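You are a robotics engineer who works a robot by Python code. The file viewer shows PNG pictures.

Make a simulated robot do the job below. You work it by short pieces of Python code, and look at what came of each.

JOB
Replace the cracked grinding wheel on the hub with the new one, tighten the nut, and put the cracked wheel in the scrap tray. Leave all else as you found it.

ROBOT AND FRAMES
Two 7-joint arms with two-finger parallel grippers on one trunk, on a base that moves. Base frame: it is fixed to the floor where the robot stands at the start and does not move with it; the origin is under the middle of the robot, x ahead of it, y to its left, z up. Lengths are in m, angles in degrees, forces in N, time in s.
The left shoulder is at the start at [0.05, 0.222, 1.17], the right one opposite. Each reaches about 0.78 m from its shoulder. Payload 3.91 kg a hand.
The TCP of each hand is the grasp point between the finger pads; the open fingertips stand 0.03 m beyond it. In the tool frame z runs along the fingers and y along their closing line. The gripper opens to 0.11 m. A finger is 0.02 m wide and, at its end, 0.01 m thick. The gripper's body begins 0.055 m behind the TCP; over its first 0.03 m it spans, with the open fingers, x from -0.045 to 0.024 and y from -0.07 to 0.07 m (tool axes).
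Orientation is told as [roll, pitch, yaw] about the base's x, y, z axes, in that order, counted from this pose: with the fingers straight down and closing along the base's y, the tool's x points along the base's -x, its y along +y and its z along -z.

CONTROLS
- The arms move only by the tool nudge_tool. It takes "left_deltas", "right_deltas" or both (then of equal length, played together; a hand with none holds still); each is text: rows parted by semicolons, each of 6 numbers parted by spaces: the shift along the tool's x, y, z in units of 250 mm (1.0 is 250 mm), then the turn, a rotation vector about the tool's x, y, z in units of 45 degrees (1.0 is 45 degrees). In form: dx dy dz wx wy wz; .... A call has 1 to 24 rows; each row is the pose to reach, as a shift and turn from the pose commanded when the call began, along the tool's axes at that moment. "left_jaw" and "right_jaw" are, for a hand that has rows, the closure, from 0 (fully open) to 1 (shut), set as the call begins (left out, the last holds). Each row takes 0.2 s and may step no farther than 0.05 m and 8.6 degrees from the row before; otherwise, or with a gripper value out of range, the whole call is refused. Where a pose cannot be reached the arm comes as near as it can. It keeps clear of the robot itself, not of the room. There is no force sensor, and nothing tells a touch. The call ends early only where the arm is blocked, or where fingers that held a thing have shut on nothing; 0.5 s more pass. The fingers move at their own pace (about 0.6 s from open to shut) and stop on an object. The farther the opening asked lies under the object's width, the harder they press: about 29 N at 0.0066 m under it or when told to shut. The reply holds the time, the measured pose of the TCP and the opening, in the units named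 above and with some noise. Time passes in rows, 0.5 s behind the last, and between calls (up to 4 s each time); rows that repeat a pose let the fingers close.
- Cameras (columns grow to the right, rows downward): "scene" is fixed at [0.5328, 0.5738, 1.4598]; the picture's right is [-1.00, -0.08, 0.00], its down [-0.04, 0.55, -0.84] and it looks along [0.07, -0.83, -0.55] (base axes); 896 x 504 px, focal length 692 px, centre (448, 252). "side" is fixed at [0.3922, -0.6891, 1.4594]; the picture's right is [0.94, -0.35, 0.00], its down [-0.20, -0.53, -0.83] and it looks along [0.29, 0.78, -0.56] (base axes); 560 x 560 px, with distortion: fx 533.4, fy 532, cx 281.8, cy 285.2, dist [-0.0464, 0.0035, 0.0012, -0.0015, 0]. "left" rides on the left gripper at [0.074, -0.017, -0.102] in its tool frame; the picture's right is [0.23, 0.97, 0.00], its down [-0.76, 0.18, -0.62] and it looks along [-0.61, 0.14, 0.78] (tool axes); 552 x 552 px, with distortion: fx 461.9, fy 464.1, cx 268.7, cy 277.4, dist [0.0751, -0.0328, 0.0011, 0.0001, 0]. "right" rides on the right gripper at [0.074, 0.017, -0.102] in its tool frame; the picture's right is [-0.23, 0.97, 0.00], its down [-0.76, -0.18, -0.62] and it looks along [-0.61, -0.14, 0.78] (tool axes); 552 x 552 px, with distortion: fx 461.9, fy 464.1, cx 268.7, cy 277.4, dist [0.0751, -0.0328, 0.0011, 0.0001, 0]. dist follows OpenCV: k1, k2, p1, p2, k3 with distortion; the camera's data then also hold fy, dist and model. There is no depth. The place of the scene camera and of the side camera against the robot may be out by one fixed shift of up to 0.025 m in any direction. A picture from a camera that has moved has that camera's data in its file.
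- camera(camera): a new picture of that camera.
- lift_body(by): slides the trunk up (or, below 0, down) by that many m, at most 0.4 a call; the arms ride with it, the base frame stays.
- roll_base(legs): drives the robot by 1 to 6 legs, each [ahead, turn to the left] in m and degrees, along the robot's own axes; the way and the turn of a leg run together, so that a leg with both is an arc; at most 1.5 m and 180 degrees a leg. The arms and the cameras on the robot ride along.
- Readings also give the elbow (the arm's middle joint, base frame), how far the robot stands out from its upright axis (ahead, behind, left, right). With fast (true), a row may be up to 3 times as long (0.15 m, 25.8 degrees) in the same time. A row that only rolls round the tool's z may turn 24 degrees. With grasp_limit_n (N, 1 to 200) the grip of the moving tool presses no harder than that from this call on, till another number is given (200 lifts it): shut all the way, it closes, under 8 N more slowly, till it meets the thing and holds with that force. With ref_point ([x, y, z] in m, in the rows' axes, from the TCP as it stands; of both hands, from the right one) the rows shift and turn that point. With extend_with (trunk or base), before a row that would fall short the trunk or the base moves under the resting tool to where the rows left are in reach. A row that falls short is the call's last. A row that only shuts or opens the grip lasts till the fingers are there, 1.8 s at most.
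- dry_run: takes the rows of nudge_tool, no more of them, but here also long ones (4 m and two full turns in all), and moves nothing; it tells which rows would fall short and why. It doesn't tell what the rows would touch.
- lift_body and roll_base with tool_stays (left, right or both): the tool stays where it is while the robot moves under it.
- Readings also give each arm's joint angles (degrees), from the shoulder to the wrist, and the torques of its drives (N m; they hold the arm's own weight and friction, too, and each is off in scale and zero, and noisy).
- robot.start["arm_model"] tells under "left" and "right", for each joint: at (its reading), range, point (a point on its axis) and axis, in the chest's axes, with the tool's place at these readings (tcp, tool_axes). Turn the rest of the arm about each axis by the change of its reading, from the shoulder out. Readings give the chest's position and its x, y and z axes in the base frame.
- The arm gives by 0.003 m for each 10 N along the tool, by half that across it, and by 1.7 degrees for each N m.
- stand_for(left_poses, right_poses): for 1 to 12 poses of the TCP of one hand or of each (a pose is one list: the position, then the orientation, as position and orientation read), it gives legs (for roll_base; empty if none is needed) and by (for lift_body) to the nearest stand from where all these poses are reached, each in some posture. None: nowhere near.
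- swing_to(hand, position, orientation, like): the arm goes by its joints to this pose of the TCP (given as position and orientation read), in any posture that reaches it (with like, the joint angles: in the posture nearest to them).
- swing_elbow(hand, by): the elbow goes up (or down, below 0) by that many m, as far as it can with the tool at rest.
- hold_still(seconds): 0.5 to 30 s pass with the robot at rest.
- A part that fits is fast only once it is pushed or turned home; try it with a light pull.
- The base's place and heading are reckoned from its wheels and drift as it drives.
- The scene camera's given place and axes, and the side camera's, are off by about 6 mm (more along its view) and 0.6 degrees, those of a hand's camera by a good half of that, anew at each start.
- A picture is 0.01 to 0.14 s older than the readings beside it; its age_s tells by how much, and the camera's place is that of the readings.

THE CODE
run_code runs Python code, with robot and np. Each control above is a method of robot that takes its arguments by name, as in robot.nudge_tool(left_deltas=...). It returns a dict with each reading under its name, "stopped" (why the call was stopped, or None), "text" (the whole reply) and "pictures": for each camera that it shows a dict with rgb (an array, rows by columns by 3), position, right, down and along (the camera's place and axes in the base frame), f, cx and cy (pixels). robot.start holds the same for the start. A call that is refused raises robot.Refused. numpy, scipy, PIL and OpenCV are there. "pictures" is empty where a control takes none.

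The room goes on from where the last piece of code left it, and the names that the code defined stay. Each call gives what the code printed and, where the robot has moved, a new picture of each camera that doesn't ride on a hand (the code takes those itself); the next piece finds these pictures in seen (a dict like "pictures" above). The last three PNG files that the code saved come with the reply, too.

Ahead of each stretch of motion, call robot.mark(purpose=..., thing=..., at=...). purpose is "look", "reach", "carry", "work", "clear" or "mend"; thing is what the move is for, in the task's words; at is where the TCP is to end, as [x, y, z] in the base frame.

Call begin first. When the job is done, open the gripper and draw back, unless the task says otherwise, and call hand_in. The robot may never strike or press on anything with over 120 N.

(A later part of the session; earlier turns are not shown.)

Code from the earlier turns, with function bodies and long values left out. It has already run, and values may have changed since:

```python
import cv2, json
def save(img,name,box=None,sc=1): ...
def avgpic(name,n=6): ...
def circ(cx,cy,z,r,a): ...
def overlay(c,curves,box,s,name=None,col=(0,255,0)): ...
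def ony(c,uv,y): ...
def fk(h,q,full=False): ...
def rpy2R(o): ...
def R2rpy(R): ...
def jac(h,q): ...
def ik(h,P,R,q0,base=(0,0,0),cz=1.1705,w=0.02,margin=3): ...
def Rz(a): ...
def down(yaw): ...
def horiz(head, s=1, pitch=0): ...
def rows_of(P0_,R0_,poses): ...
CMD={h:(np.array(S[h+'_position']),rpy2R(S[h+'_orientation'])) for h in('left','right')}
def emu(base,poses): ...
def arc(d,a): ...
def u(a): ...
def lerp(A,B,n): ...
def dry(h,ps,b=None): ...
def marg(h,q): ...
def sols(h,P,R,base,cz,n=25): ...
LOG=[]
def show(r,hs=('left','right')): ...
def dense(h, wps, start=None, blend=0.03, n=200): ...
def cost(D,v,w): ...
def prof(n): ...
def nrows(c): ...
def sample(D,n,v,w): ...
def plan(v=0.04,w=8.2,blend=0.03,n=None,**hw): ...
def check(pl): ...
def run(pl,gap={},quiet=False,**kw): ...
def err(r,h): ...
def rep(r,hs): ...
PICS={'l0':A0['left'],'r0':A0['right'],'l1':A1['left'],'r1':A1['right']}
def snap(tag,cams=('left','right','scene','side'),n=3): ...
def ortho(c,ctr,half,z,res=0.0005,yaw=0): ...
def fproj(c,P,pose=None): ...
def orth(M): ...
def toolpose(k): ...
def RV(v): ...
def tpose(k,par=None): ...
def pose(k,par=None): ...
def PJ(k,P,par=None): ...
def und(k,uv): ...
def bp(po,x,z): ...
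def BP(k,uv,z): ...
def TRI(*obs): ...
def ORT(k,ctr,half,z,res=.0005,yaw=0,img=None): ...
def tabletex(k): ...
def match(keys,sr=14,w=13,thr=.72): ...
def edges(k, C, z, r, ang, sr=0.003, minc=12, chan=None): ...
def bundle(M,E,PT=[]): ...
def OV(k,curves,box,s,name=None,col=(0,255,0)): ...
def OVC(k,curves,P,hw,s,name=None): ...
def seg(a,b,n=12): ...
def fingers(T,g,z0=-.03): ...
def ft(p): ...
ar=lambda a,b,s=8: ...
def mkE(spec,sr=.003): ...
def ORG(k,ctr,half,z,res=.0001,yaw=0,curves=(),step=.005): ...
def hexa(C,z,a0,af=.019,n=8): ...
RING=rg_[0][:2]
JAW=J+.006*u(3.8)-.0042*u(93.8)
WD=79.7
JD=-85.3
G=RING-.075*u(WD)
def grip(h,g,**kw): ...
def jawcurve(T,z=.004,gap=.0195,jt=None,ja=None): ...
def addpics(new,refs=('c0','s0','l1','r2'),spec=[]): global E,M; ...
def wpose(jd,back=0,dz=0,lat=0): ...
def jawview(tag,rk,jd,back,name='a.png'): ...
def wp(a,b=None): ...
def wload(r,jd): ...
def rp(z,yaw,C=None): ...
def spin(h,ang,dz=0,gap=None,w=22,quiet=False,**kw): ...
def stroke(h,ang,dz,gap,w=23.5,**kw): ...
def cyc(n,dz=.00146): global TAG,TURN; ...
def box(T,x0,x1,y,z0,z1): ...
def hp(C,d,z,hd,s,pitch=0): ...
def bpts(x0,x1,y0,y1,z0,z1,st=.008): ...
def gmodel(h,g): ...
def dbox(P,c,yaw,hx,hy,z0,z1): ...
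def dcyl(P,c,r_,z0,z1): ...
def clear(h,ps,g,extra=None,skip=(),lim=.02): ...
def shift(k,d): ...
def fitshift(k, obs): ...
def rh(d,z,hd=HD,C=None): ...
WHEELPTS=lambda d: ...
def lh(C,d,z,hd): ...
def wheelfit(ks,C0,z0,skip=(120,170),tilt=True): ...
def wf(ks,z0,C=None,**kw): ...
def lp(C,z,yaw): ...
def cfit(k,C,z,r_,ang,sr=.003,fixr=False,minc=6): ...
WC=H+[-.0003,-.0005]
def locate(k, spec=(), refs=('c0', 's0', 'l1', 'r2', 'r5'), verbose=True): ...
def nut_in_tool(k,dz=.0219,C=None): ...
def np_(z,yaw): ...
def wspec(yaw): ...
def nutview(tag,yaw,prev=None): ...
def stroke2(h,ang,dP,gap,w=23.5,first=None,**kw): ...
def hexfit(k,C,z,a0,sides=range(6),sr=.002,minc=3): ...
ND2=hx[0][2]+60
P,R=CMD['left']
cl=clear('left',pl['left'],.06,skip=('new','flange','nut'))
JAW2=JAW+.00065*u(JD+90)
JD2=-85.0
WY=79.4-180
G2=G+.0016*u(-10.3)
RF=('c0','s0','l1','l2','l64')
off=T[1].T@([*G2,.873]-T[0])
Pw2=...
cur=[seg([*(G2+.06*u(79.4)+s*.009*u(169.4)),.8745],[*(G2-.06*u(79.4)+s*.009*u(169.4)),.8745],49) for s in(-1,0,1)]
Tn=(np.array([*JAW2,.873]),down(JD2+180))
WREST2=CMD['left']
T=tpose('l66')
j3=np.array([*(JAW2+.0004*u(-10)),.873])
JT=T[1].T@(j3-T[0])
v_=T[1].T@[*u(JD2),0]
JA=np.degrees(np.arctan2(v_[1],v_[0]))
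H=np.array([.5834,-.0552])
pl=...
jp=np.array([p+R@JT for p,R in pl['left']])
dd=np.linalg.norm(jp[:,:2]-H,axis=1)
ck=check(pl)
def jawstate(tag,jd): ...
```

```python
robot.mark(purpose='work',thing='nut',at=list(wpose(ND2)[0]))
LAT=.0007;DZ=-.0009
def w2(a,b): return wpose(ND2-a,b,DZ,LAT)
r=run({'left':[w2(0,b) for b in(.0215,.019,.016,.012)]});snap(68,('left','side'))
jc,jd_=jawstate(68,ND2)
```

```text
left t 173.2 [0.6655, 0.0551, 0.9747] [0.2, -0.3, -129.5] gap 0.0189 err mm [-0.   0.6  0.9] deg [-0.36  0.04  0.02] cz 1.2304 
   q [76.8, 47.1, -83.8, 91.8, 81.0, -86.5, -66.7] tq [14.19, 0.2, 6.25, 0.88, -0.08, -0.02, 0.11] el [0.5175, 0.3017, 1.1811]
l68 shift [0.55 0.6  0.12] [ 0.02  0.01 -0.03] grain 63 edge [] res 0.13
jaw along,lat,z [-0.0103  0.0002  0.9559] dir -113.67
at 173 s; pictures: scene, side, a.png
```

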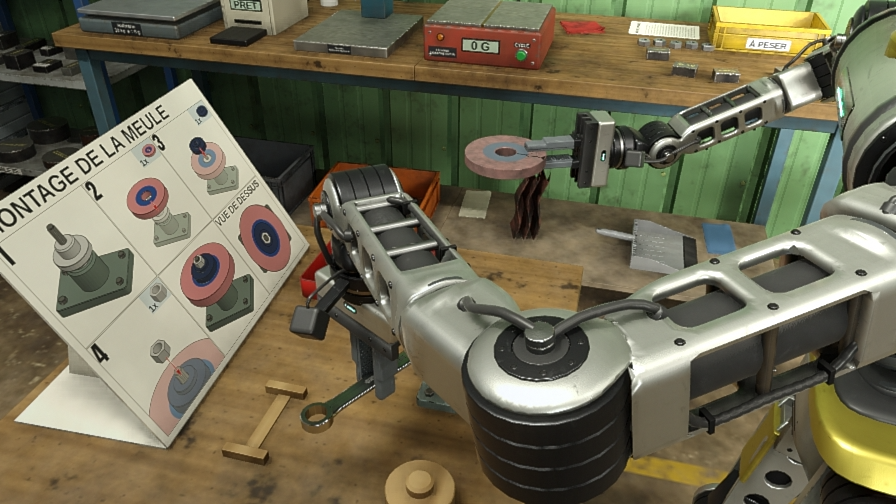

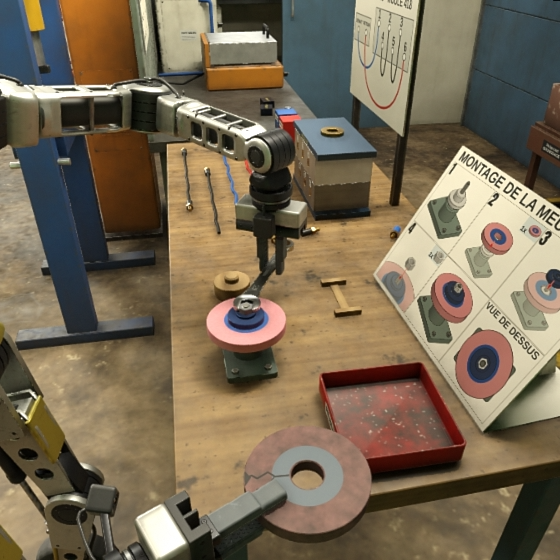

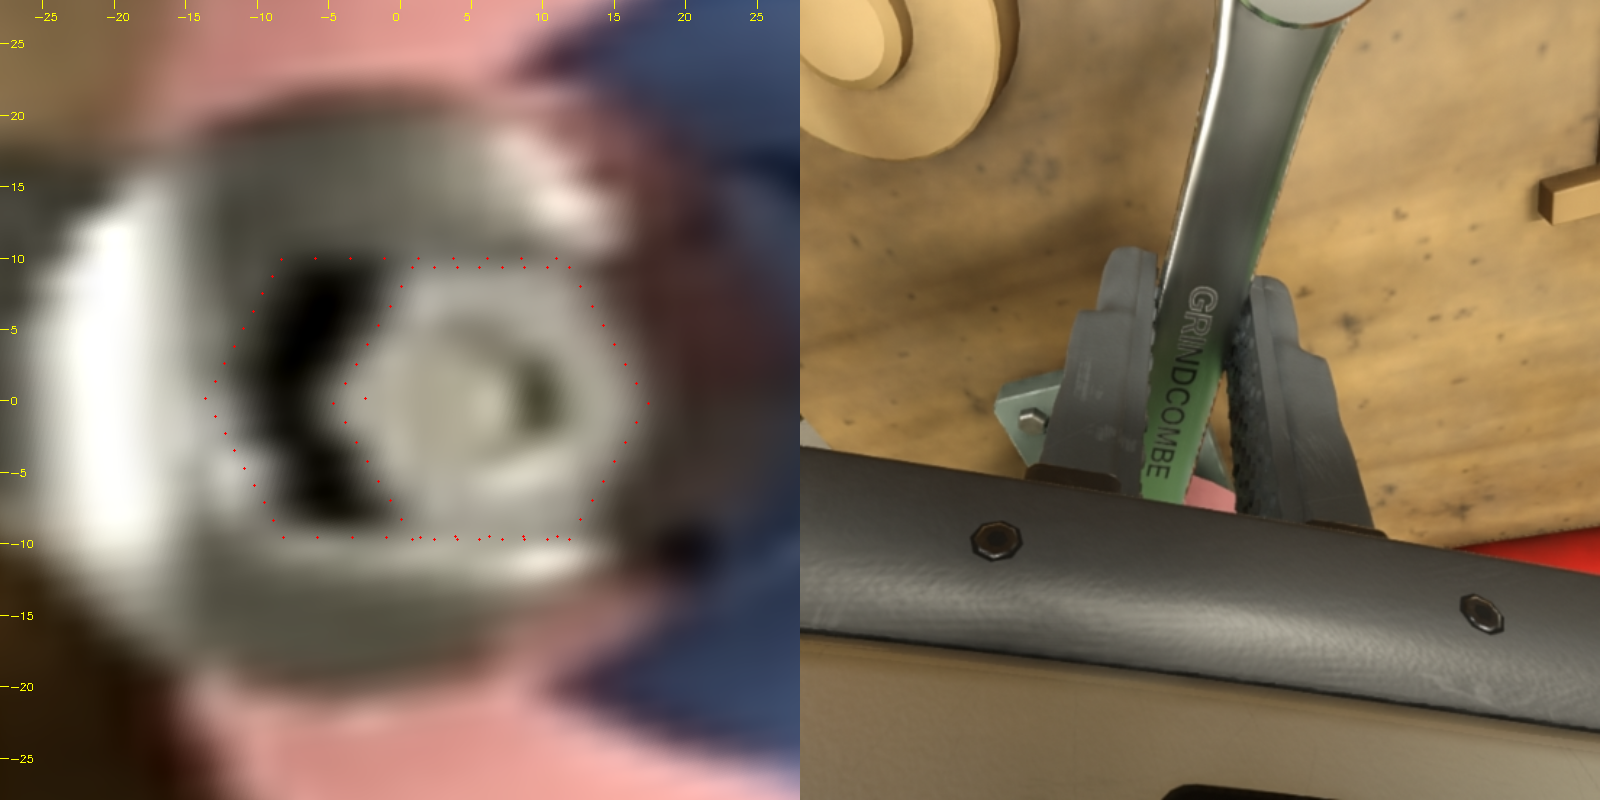

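```python
def nuttorque(r,jt):
    q=np.array(r['left_joint angles']);P_,T_,pts,axs=fk('left',q,True)
    Mw=np.linalg.solve(axs[4:],np.array(r['left_joint torques'][4:])-[-.01,.09,.07])  # moment the arm exerts, at the wrist
    Mt=T_.T@Mw;L=.19+jt[2]
    Fy=-Mt[0]/L
    return Mt[2]-jt[0]*Fy,Fy   # about tool z (down): positive = clockwise
for i in(8,9,10): print('loosening',np.round(nuttorque(LOG[i],[.128,-.0045,.019]),2),LOG[i]['clock'])
BK=.0018;ANG=0
def tstep(to,pre=[]):
    global ANG
    n=max(2,int(np.ceil((to-ANG)/3)));r=run({'left':pre+[w2(a,BK) for a in np.linspace(ANG,to,n+1)[1:]]},quiet=True);ANG=to
    e=err(r,'left');print(ANG,'Nm,N',np.round(nuttorque(r,JT),2),'err along/lat/z',(Rz(-(ND2-ANG-15))@e[0]).round(1),e[1].round(2),r['left_finger_gap'],r['left_joint torques']);return r
r=tstep(8,[w2(0,b) for b in(.008,.004,BK)])
while ANG<22 and nuttorque(r,JT)[0]<1.3 and not r['stopped'] and r['left_finger_gap']<.0195: r=tstep(ANG+5)
snap(69,('left','side','scene'));jc,jd_=jawstate(69,ND2-ANG)
```

```text
loosening [0.02 1.05] 18.9
loosening [-0.14  0.68] 20.3
loosening [-0.05  1.43] 22.0
8 Nm,N [0.6  4.48] err along/lat/z [ 0.4 -1.2  0.7] [-0.06  0.21  0.32] 0.0189 [15.45, -0.32, 7.34, 0.77, -0.37, 0.96, 0.04]
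13 Nm,N [0.65 3.04] err along/lat/z [ 0.7 -1.7  1.9] [0.04 0.28 0.32] 0.0189 [16.04, -0.13, 6.89, 0.47, -0.4, 0.67, -0.19]
18 Nm,N [0.83 4.5 ] err along/lat/z [ 0.3 -3.1  1.4] [0.11 0.19 0.72] 0.0189 [16.06, -0.9, 6.67, 0.61, -0.58, 0.99, -0.19]
23 Nm,N [0.9  5.56] err along/lat/z [-0.6 -2.4  2.2] [0.27 0.14 0.62] 0.0189 [15.87, -0.97, 6.86, 0.73, -0.38, 1.26, -0.12]
l69 shift [0.98 0.77 0.7 ] [-0.01 -0.02 -0.05] grain 55 edge [] res 0.16
jaw along,lat,z [-0.001  -0.0008  0.958 ] dir -136.21
at 177 s; pictures: scene, side, a.png
```

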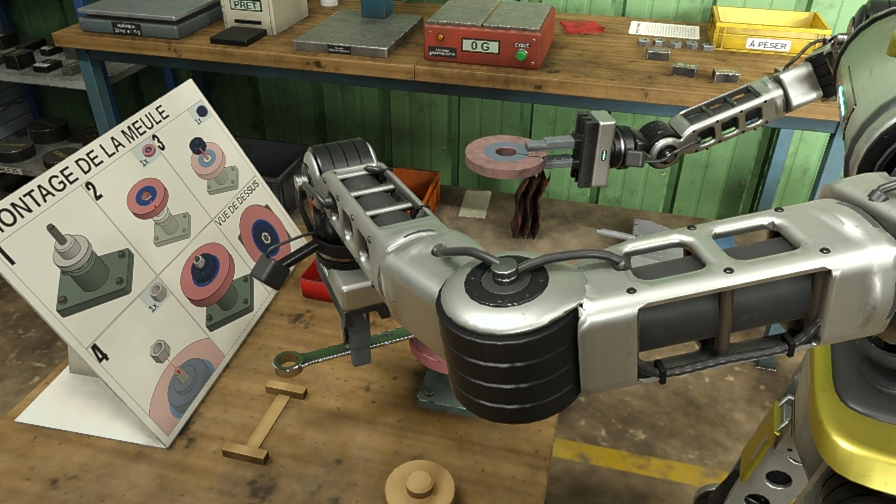

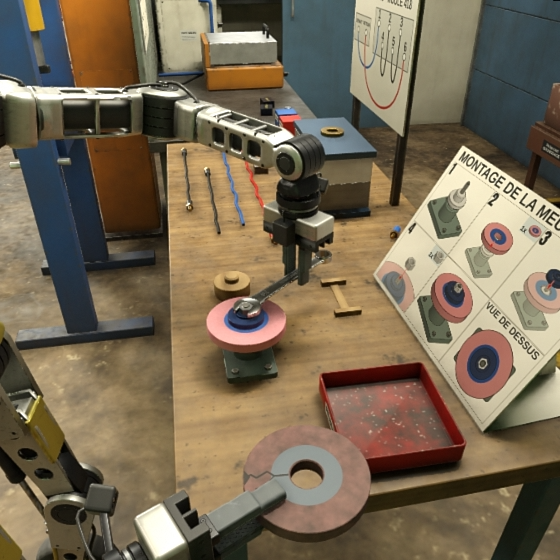

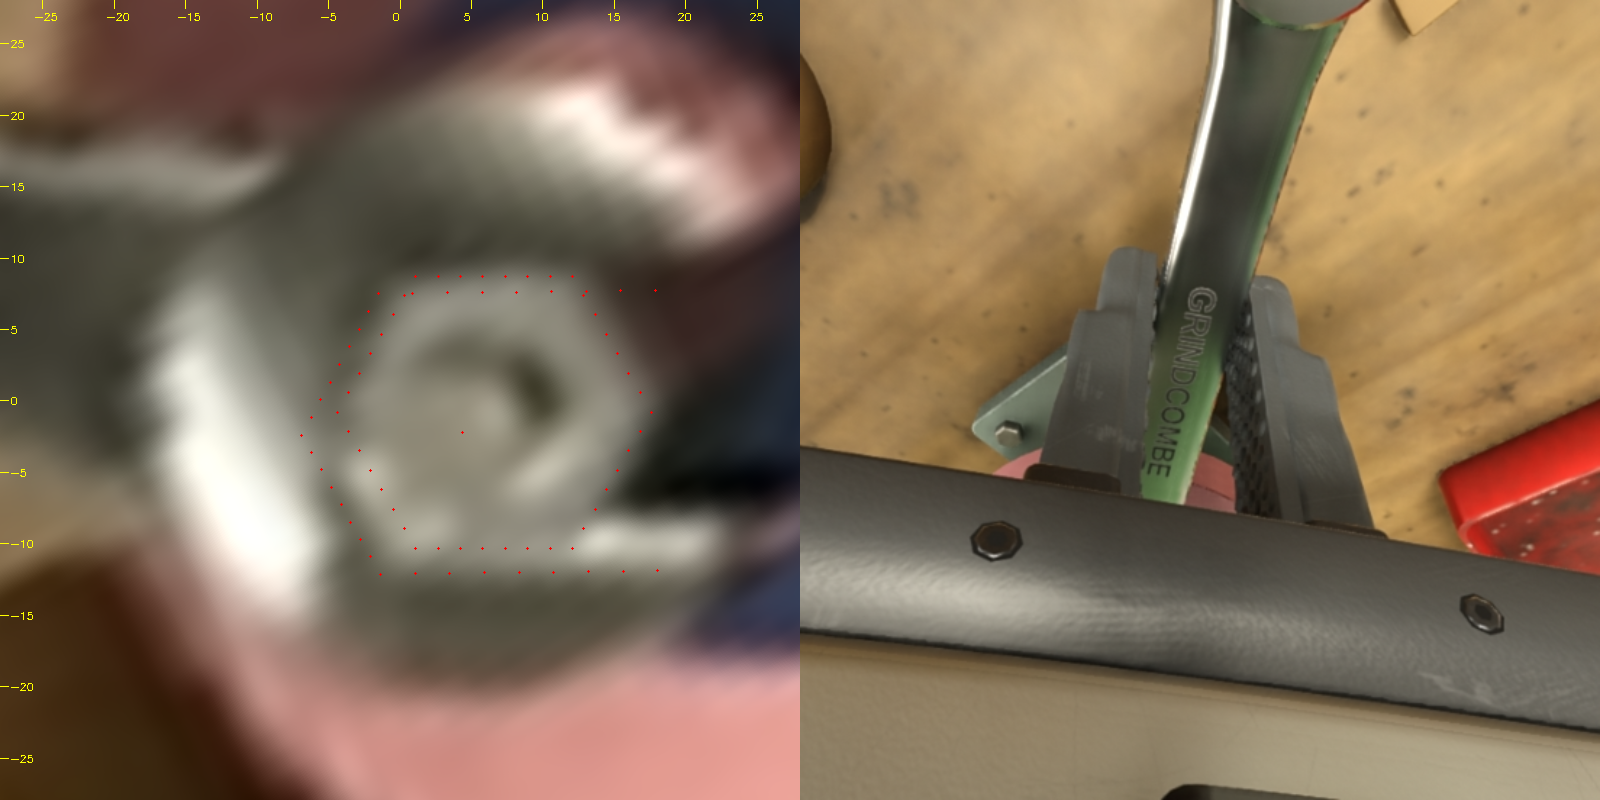

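```python
a=OV('l69',[],(120,290,330,370),7);b=OV('l69',[circ(*WC,.9357,.0625,np.arange(0,360,2.)),circ(*WC,.9197,.0625,np.arange(0,360,2.))],(120,290,330,370),7);save(np.vstack([a,b]),'a.png')
save(np.hstack([OV(k,[],(200,280,295,360),8) for k in('s64','s69')]),'b.png')
save(np.hstack([OV('l10',[],(100,50,280,200),4),OV('l5',[],(372,0,552,150),4)]),'c.png')
```

```text
at 177 s; pictures: a.png, b.png, c.png
```

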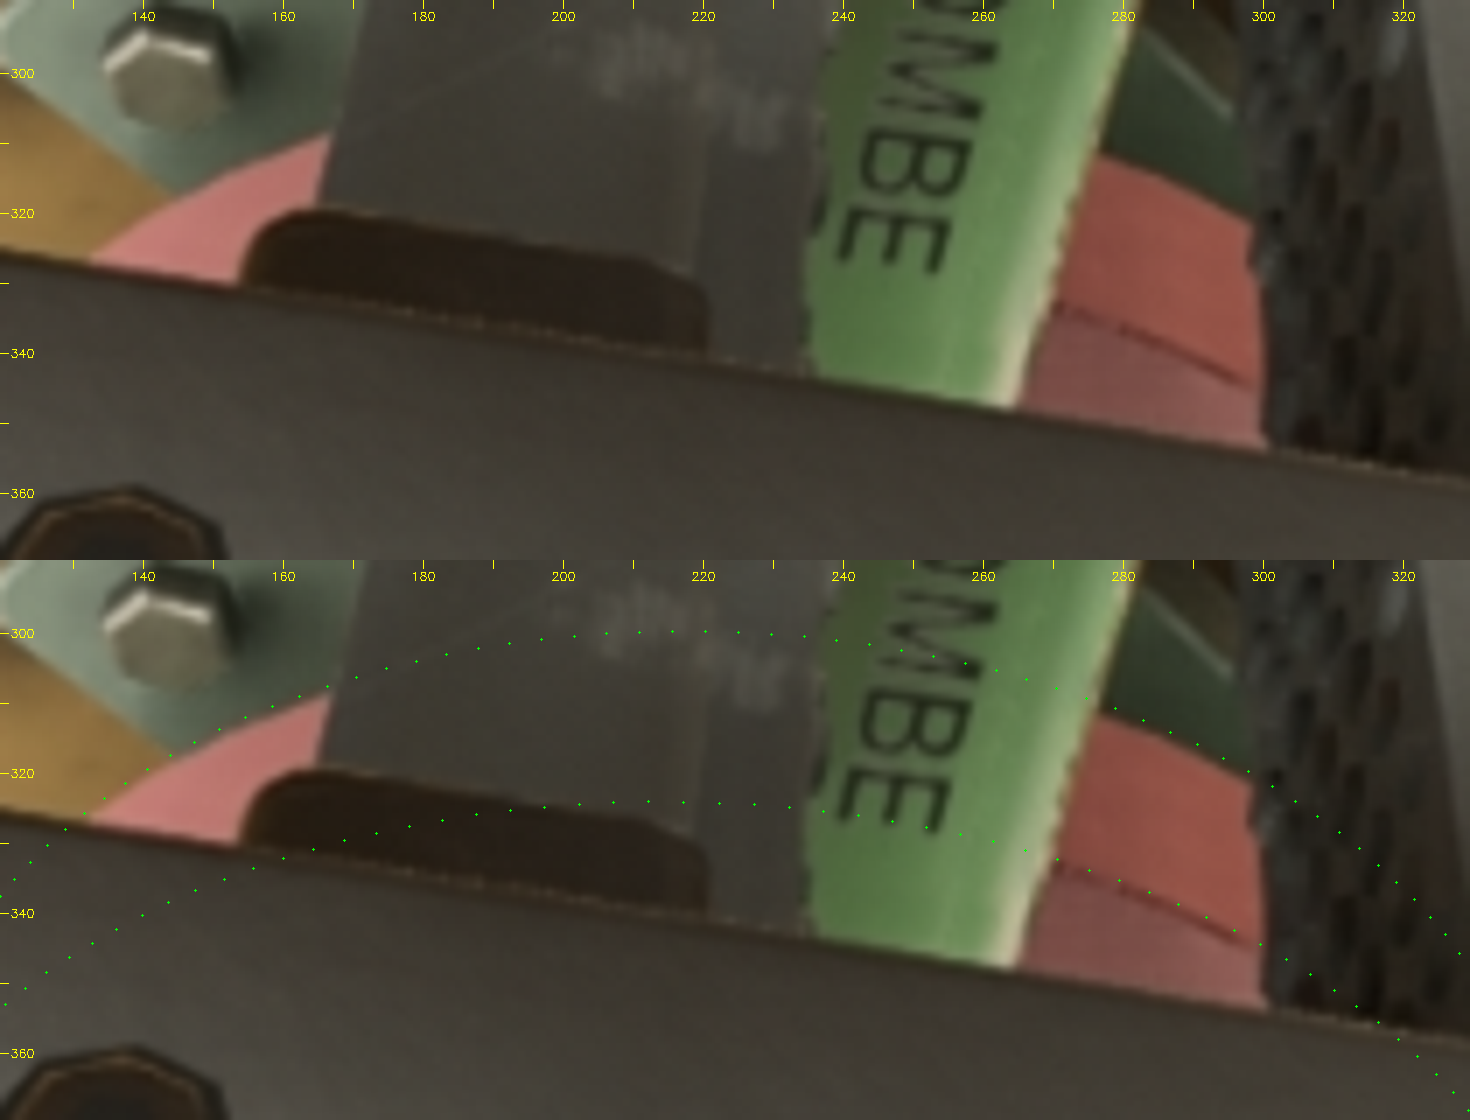

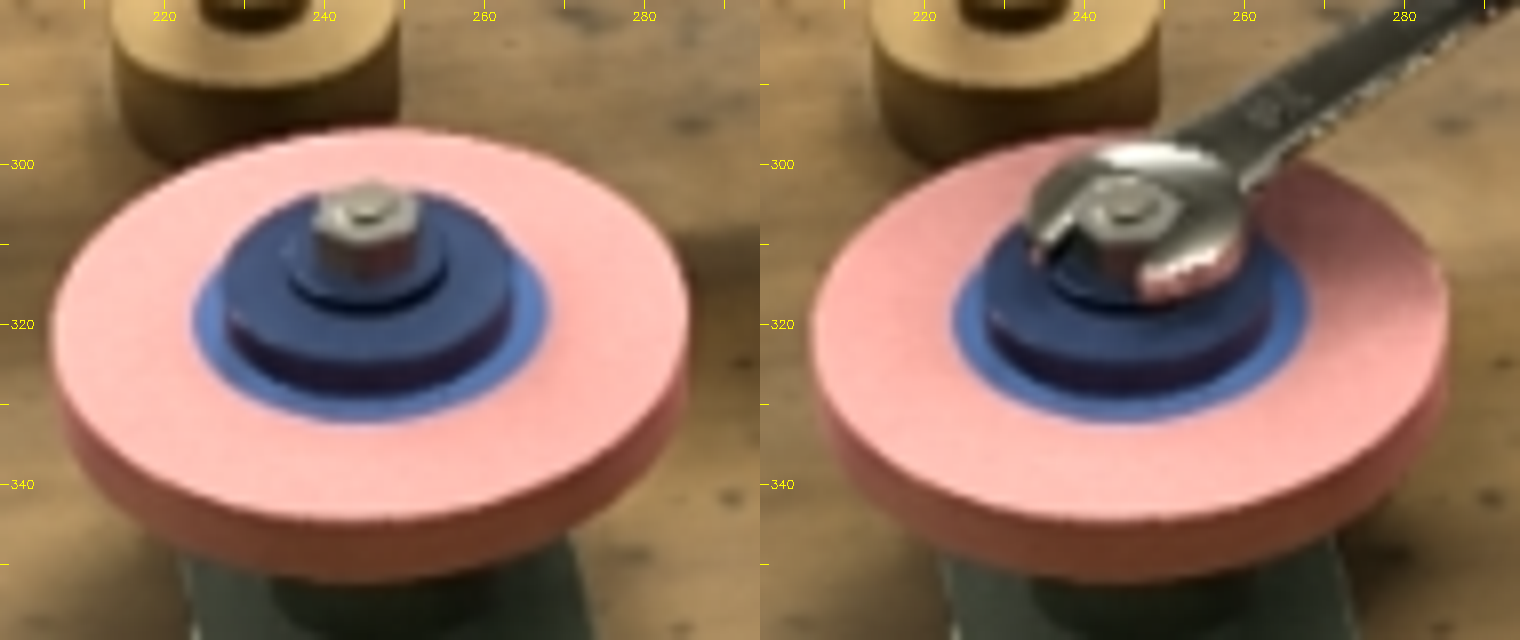

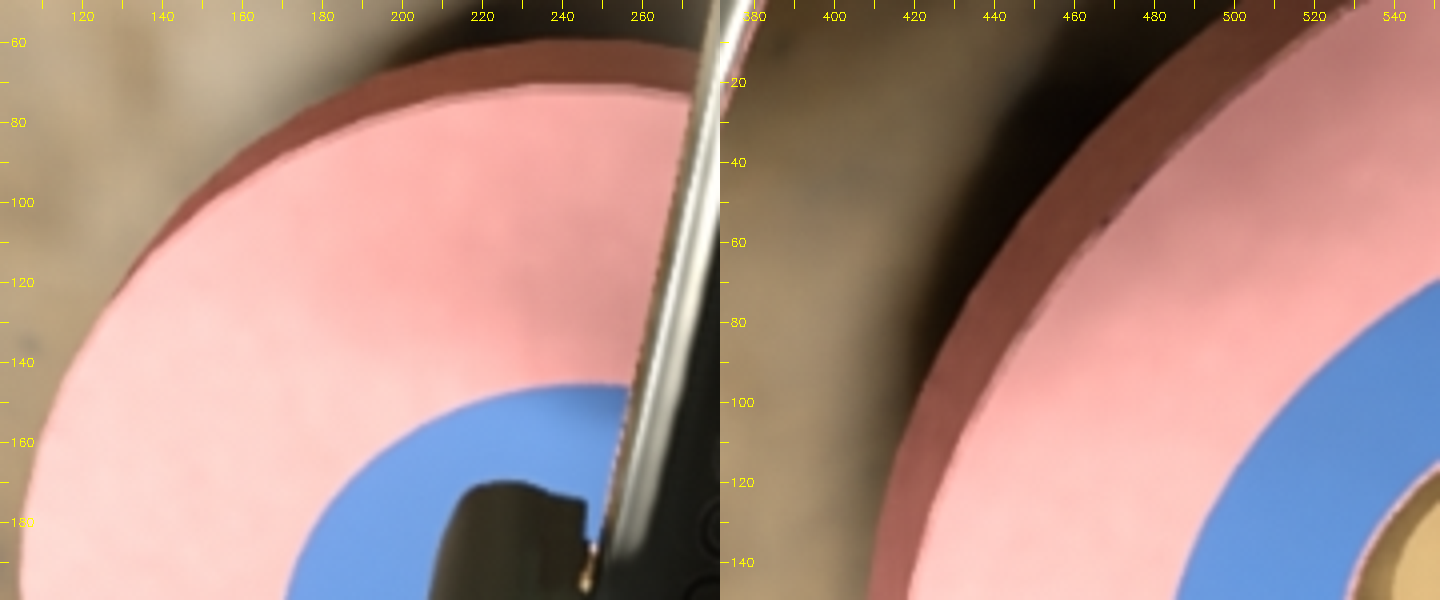

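```python
def studh(k,a0,zn):
    T=tpose(k);o=pose(k)[0]
    hx=hexfit(k,H,zn,a0,sr=.003)[0];hx=hexfit(k,hx[:2],zn,hx[2],sr=.0015)[0]
    c=cfit(k,hx[:2],.9633,.005,ar(0,360,8),.0009,minc=2);c=cfit(k,c[0][:2],.9633,.005,ar(0,360,8),.0006,minc=2)
    d=np.linalg.norm(hx[:2]-o[:2]);e=(hx[:2]-o[:2])/d
    return (.9633-zn+((c[0][:2]-hx[:2])@e)*(o[2]-.9633)/d)*1000,c[0][2]*1000,c[2],hx[3]*1000
for k,t in(('r5',0),('r10',44),('r11',44),('r12',44),('r13',79),('r14',344),('r15',344),('r16',644),('r17',644)):
    s=studh(k,-9.8+t,.9607+t*1.75e-3/360);print(k,np.round(s,2),'stand-out at first',round(s[0]+t*1.75/360,2))
for k,t in(('l56',615),('l57',615),('l58',915),('l60',1355),('l61',1444),('l62',1450),('l63',1450)):
    s=studh(k,76-t,.9607+(1450-t)*1.75e-3/360);print(k,np.round(s,2),'stand-out finger-tight',round(s[0]+(1450-t)*1.75/360,2))
```

```text
r5 [2.48 4.94 0.02 9.6 ] stand-out at first 2.48
r10 [2.27 4.94 0.02 9.62] stand-out at first 2.48
r11 [2.79 5.07 0.05 9.55] stand-out at first 3.0
r12 [2.22 4.99 0.04 9.54] stand-out at first 2.44
r13 [2.15 5.1  0.03 9.64] stand-out at first 2.54
r14 [-0.71  5.28  0.05  8.46] stand-out at first 0.96
r15 [1.53 5.32 0.04 9.57] stand-out at first 3.2
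r16 [-0.81  5.02  0.01  9.57] stand-out at first 2.32
r17 [-0.66  5.02  0.02  9.53] stand-out at first 2.47
l56 [-2.08  5.22  0.04  9.5 ] stand-out finger-tight 1.98
l57 [-1.47  5.01  0.01  9.42] stand-out finger-tight 2.59
l58 [-0.16  5.03  0.01  9.52] stand-out finger-tight 2.44
l60 [1.4  5.32 0.05 9.41] stand-out finger-tight 1.86
l61 [2.48 4.97 0.03 9.55] stand-out finger-tight 2.51
l62 [2.42 4.96 0.03 9.55] stand-out finger-tight 2.42
l63 [2.42 5.04 0.06 9.59] stand-out finger-tight 2.42
at 177 s; pictures: none, as the robot has not moved
```

```python
DZ=-.0017
robot.mark(purpose='work',thing='nut',at=list(w2(60,BK)[0]))
last=nuttorque(r,JT)[0]
while ANG<56:
    r=tstep(ANG+5.5);t=nuttorque(r,JT)[0]
    if r['stopped'] or r['left_finger_gap']>.0195 or t>.9+(ANG-23)*.024+.45 or t<last-.4:break
    last=t
snap(70,('left','side','scene'));jc,jd_=jawstate(70,ND2-ANG)
save(np.hstack([OV('s70',[],(200,275,300,355),8),OV('c70',[],(395,280,520,380),6.4)]),'b.png')
```

```text
28.5 Nm,N [1.02 5.38] err along/lat/z [-0.9 -3.4  2.6] [0.15 0.17 0.92] 0.0189 [16.1, -2.56, 6.53, 0.94, -0.1, 1.23, -0.26]
34.0 Nm,N [1.27 6.2 ] err along/lat/z [ 0.2 -5.1  2.3] [0.1  0.03 1.32] 0.019 [15.5, -3.45, 6.59, 1.35, -0.05, 1.42, -0.41]
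39.5 Nm,N [1.42 7.19] err along/lat/z [ 0.4 -5.6  2.3] [0.11 0.43 1.52] 0.019 [16.18, -2.8, 6.58, 1.4, -0.2, 1.73, -0.43]
45.0 Nm,N [1.57 8.62] err along/lat/z [-1.  -6.   1.9] [0.26 0.43 1.12] 0.019 [17.46, -4.62, 6.9, 1.62, 0.36, 1.89, -0.4]
50.5 Nm,N [1.62 8.43] err along/lat/z [-0.7 -6.9  1.3] [0.29 0.4  1.52] 0.019 [19.33, -5.16, 7.66, 2.18, 0.21, 1.98, -0.47]
56.0 Nm,N [1.79 9.64] err along/lat/z [ 0.1 -8.1  0.1] [0.54 0.46 1.62] 0.0192 [18.22, -6.07, 7.2, 2.58, 0.49, 2.18, -0.49]
l70 shift [ 1.52 -0.1   0.52] [0.03 0.02 0.02] grain 84 edge [] res 0.19
jaw along,lat,z [-0.0016 -0.0034  0.957 ] dir -168.02
at 182 s; pictures: scene, side, a.png, b.png
```

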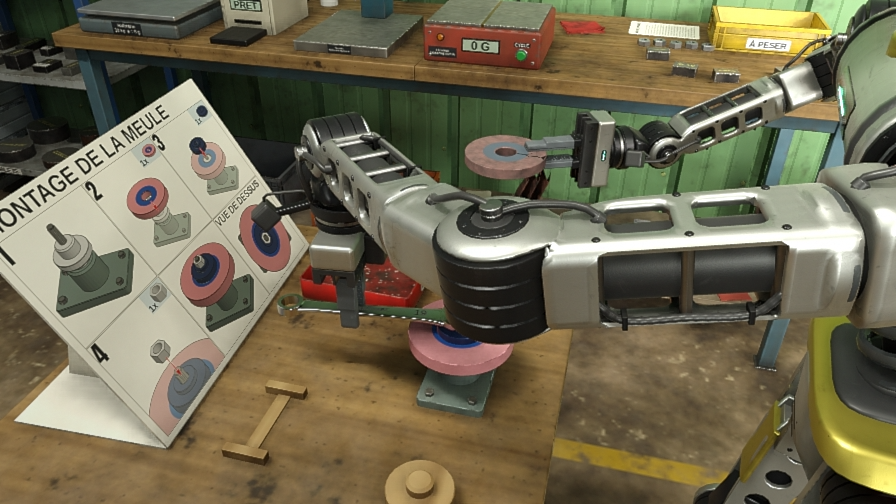

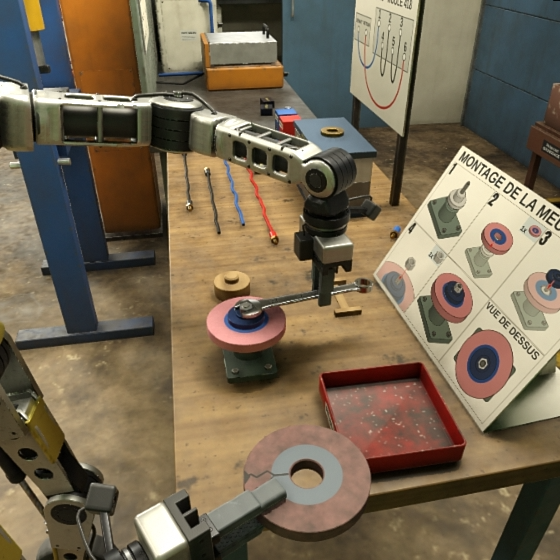

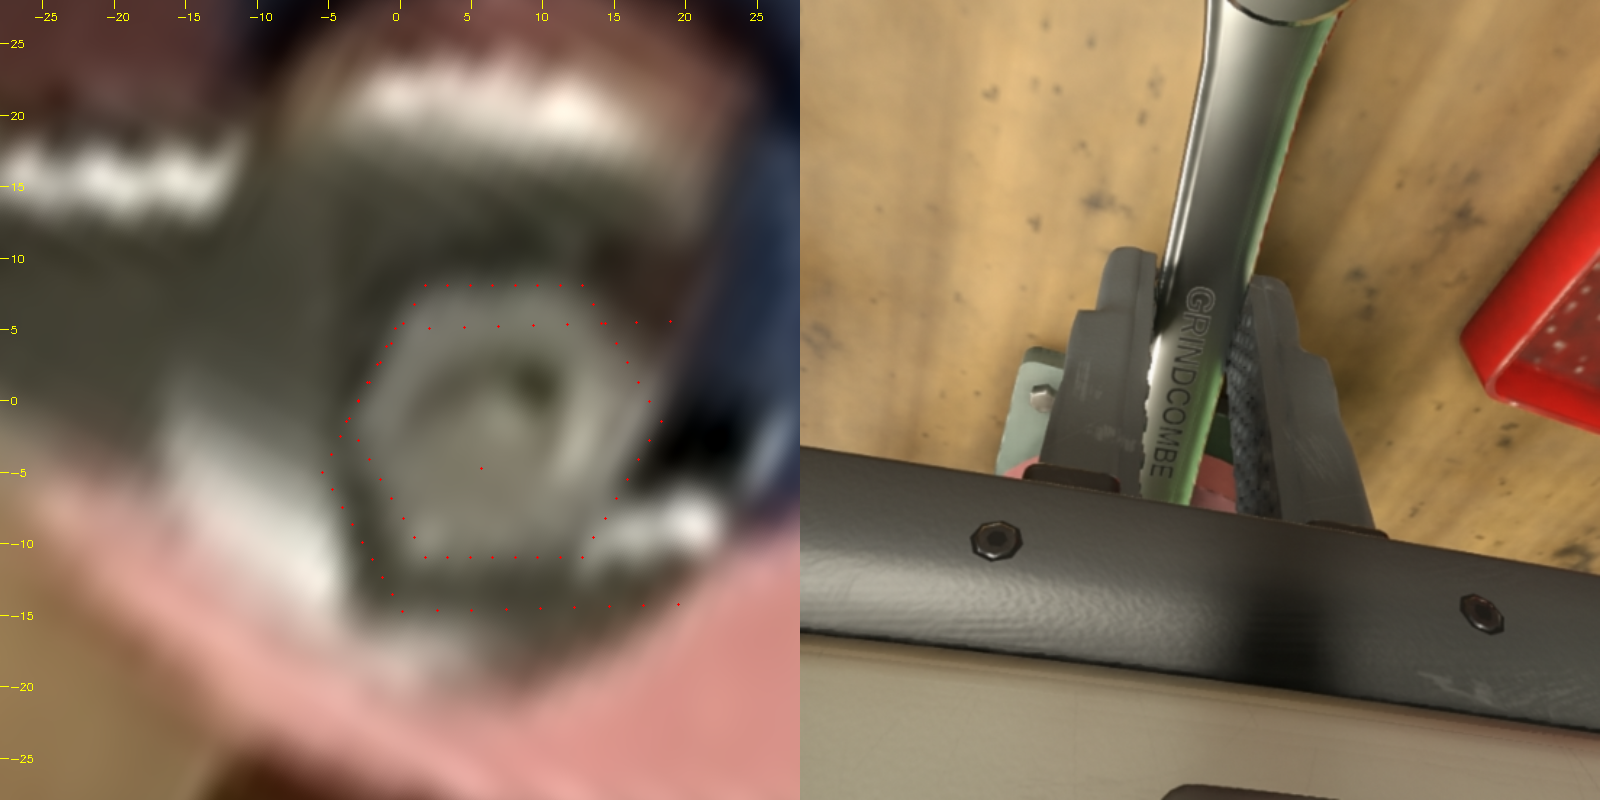

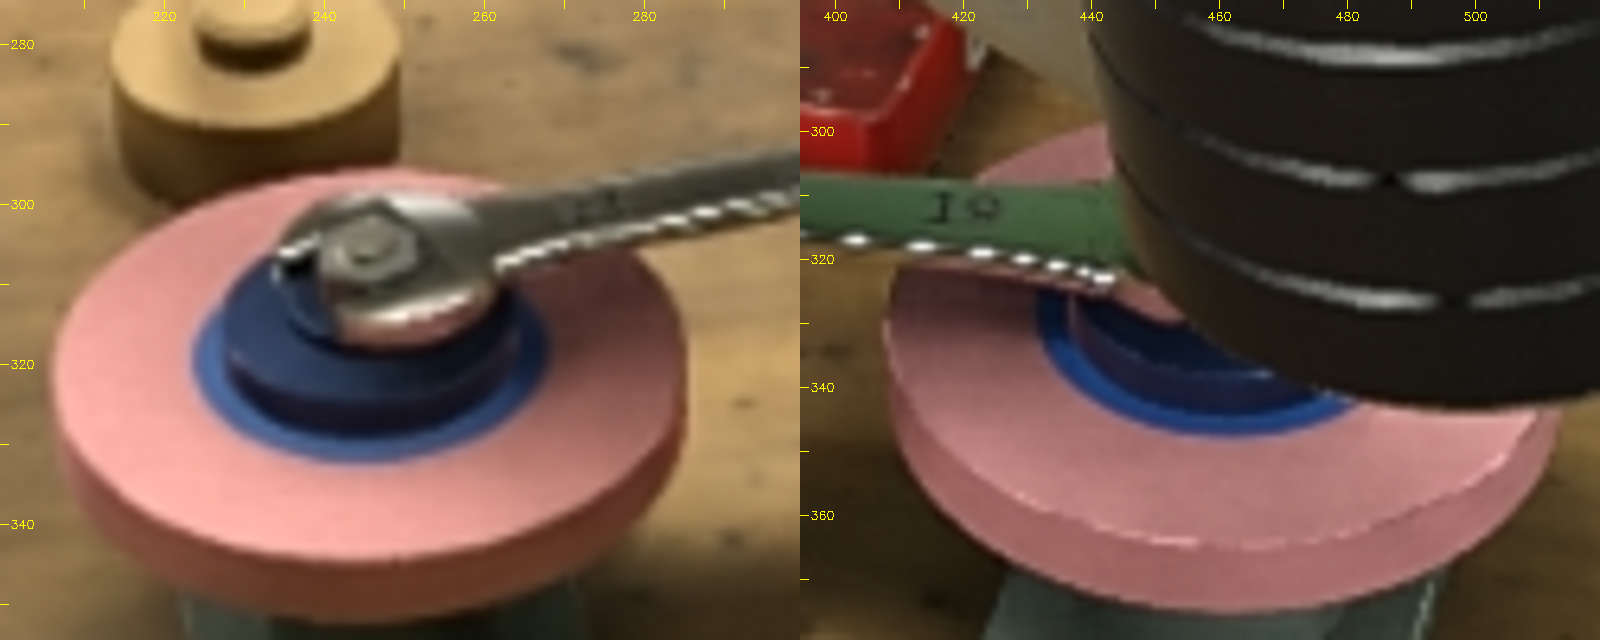

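```python
def tstep2(to,lat):
    global ANG,LAT
    n=max(2,int(np.ceil((to-ANG)/3)))
    r=run({'left':[wpose(ND2-a,BK,DZ,l) for a,l in zip(np.linspace(ANG,to,n+1)[1:],np.linspace(LAT,lat,n+1)[1:])]},quiet=True);ANG=to;LAT=lat
    e=err(r,'left');print(ANG,round(LAT*1000,1),'Nm,N',np.round(nuttorque(r,JT),2),'err',(Rz(-(ND2-ANG-15))@e[0]).round(1),e[1].round(2),r['left_finger_gap'],r['left_joint torques'],'bearing',np.degrees(np.arctan2(*(np.array(r['left_position'][:2])-H)[::-1])).round(1));return r
print('bearing',np.degrees(np.arctan2(*(np.array(r['left_position'][:2])-H)[::-1])).round(1))
robot.mark(purpose='work',thing='nut',at=list(w2(85,BK)[0]))
BK=.0012
r=tstep2(ANG+4,.0052);last=nuttorque(r,JT)[0]
while ANG<80:
    r=tstep2(ANG+5,LAT+.0006);t=nuttorque(r,JT)[0]
    if r['stopped'] or r['left_finger_gap']>.0197 or t>last+.45 or t<last-.4:break
    last=t
snap(71,('left','side','scene'));jc,jd_=jawstate(71,ND2-ANG)
save(np.hstack([OV('s71',[],(200,275,300,355),8),OV('c71',[],(395,280,520,380),6.4)]),'b.png')
```

```text
bearing -0.2
60.0 5.2 Nm,N [ 1.87 12.61] err [  0.  -10.3   0.7] [0.84 0.17 1.22] 0.0189 [17.42, -7.2, 7.06, 3.69, 1.12, 2.56, -0.19] bearing -5.2
65.0 5.8 Nm,N [ 2.14 14.02] err [-0.2 -9.3  0.2] [0.97 0.17 1.22] 0.019 [17.11, -8.35, 7.36, 4.03, 1.4, 2.79, -0.28] bearing -11.0
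70.0 6.4 Nm,N [ 2.16 14.67] err [  0.5 -12.   -0.2] [1.11 0.15 1.32] 0.019 [17.83, -9.45, 7.74, 4.82, 1.75, 2.71, -0.22] bearing -15.0
75.0 7.0 Nm,N [ 2.4 15. ] err [  1.3 -13.1   0. ] [1.12 0.06 2.02] 0.0189 [18.48, -10.47, 8.57, 4.56, 1.93, 2.66, -0.42] bearing -19.8
80.0 7.6 Nm,N [ 2.58 15.87] err [  1.8 -14.    0.4] [ 0.97 -0.3   1.72] 0.0189 [18.0, -10.82, 8.45, 5.23, 2.29, 2.56, -0.48] bearing -24.6
l71 shift [ 1.25 -0.33 -0.02] [ 0.03  0.02 -0.01] grain 74 edge [] res 0.15
jaw along,lat,z [-0.0013 -0.0033  0.9555] dir 167.98
at 186 s; pictures: scene, side, a.png, b.png
```

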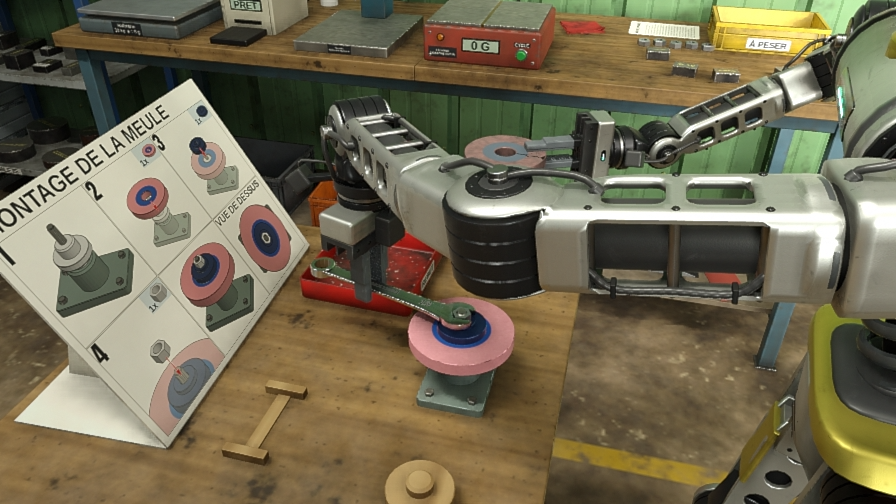

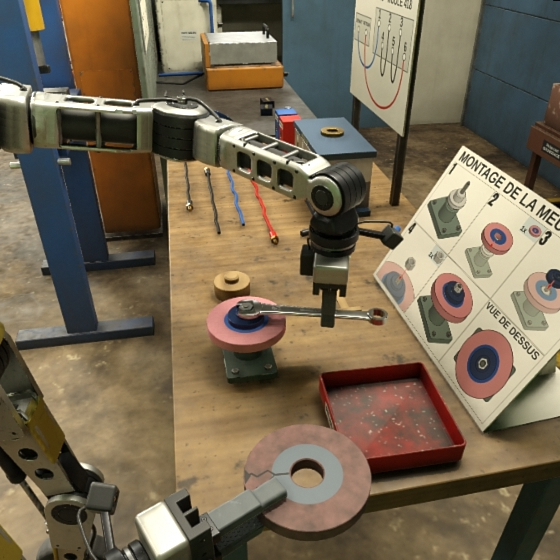

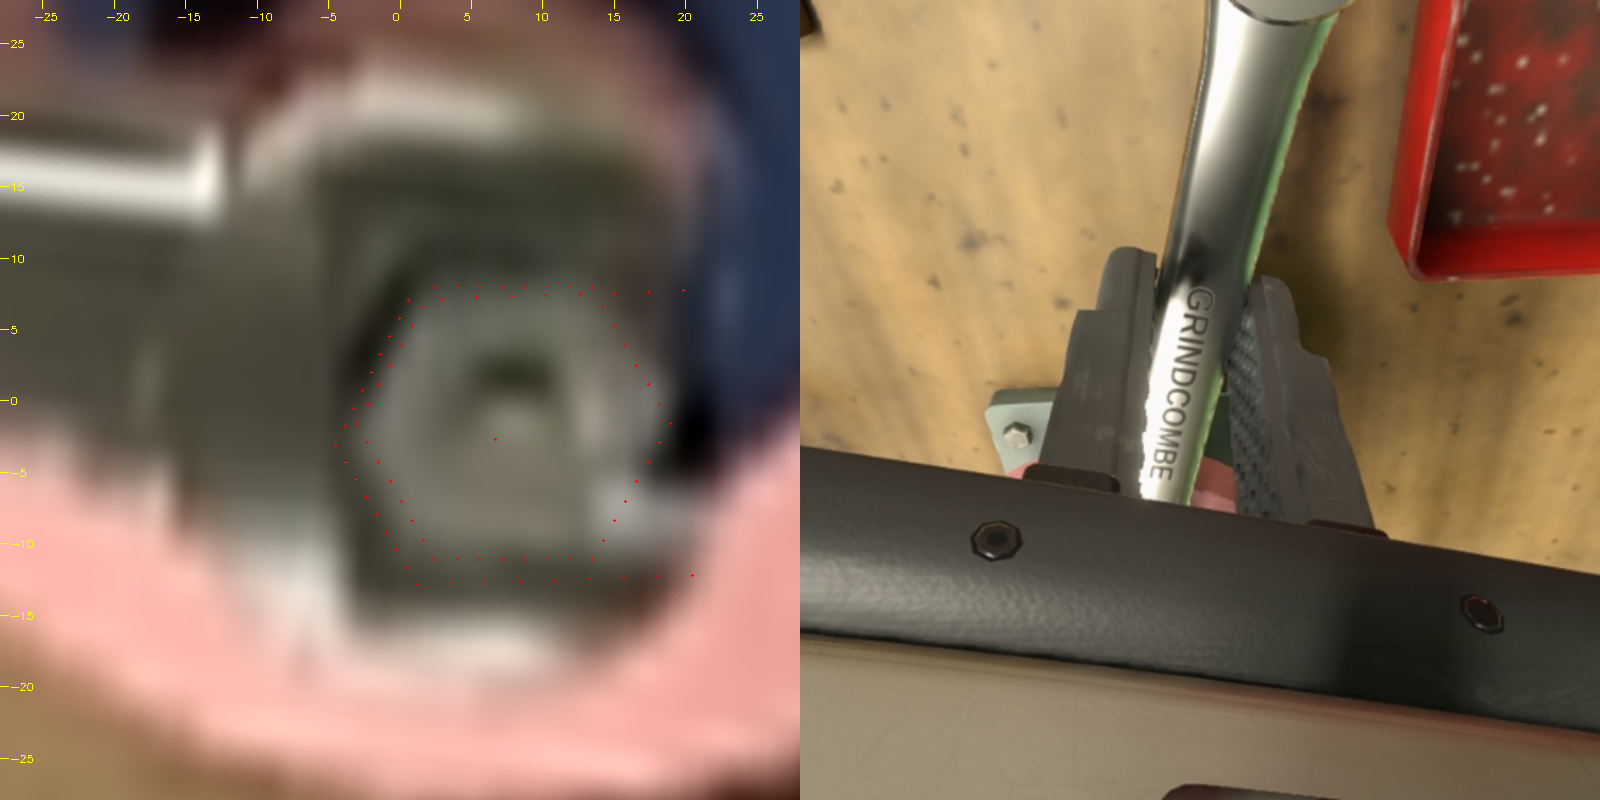

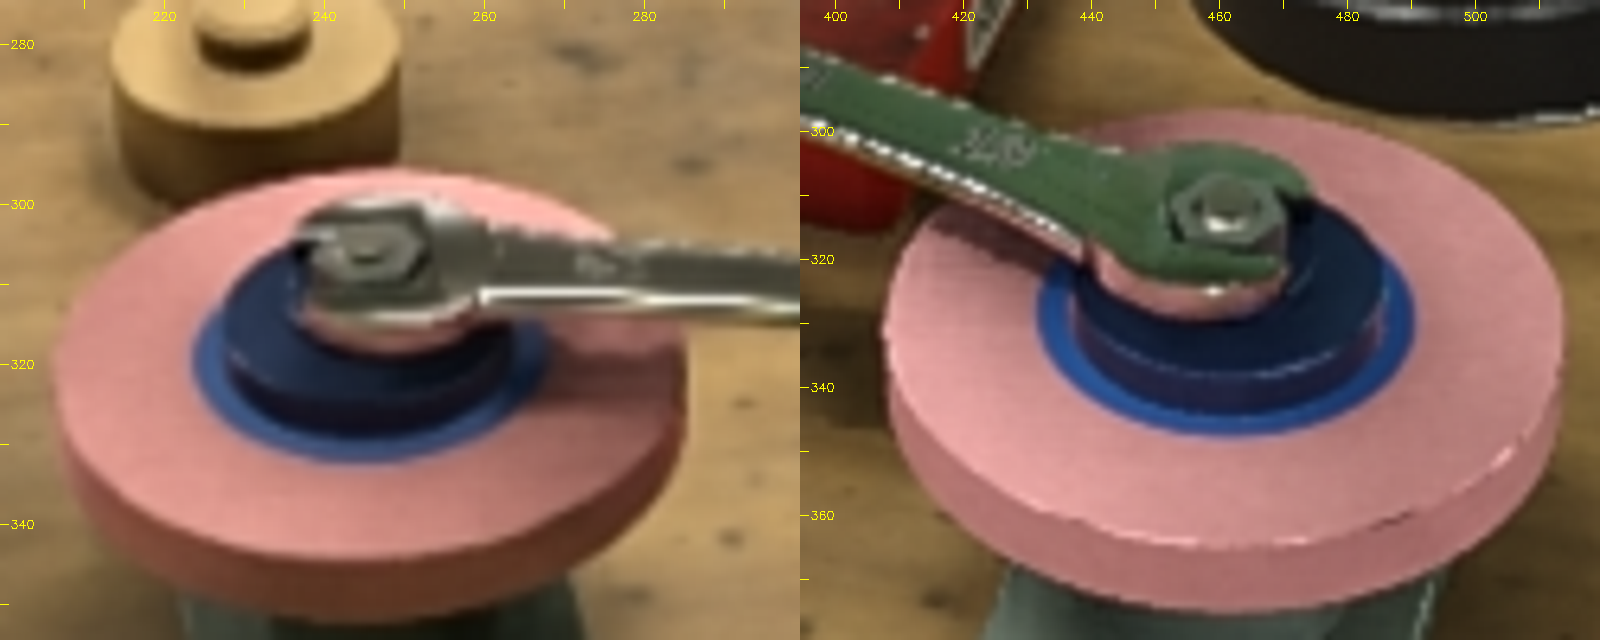

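```python
print(hexfit('c71',H,.9605,172,sr=.002),hexfit('s71',H,.9605,172,sr=.002))
last=nuttorque(r,JT)[0]
while ANG<92:
    r=tstep2(ANG+4,LAT+.001);t=nuttorque(r,JT)[0]
    if r['stopped'] or r['left_finger_gap']>.0197 or t>last+.5 or t<last-.4:break
    last=t
snap(72,('left','side','scene'));jc,jd_=jawstate(72,ND2-ANG)
print(hexfit('c72',H,.9605,172-(ANG-80),sr=.002),hexfit('s72',H,.9605,172-(ANG-80),sr=.002),r['left_joint angles'])
save(np.hstack([OV('s72',[],(200,275,300,355),8),OV('c72',[],(395,280,520,380),6.4)]),'b.png')
```

```text
(array([  0.5833,  -0.0553, 171.9661,   0.0095]), 54, np.float64(0.062)) (array([  0.5833,  -0.055 , 174.4789,   0.0097]), 51, np.float64(0.049))
84.0 8.6 Nm,N [ 2.76 18.31] err [  1.  -13.8  -0.4] [ 1.25 -0.09  1.41] 0.0189 [17.42, -11.9, 8.78, 5.93, 2.85, 2.73, -0.35] bearing -29.2
88.0 9.6 Nm,N [ 2.98 19.36] err [  1.2 -15.6   0.7] [ 1.04 -0.28  1.72] 0.0189 [16.38, -11.59, 8.7, 6.75, 3.38, 2.26, -0.44] bearing -32.8
92.0 10.6 Nm,N [ 3.05 20.44] err [  1.  -16.4   0.5] [ 1.46 -0.6   1.61] 0.0189 [15.83, -13.6, 8.28, 6.74, 3.61, 2.37, -0.37] bearing -36.9
l72 shift [ 0.59  0.27 -0.34] [0.04 0.01 0.03] grain 85 edge [] res 0.18
jaw along,lat,z [-0.0014 -0.0026  0.9557] dir 156.01
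(array([  0.5834,  -0.0553, 160.6827,   0.0096]), 54, np.float64(0.065)) (array([  0.5835,  -0.0552, 159.9722,   0.0094]), 54, np.float64(0.044)) [81.4, 9.5, -87.9, 54.9, 81.4, -86.8, -155.9]
at 188 s; pictures: scene, side, a.png, b.png
```

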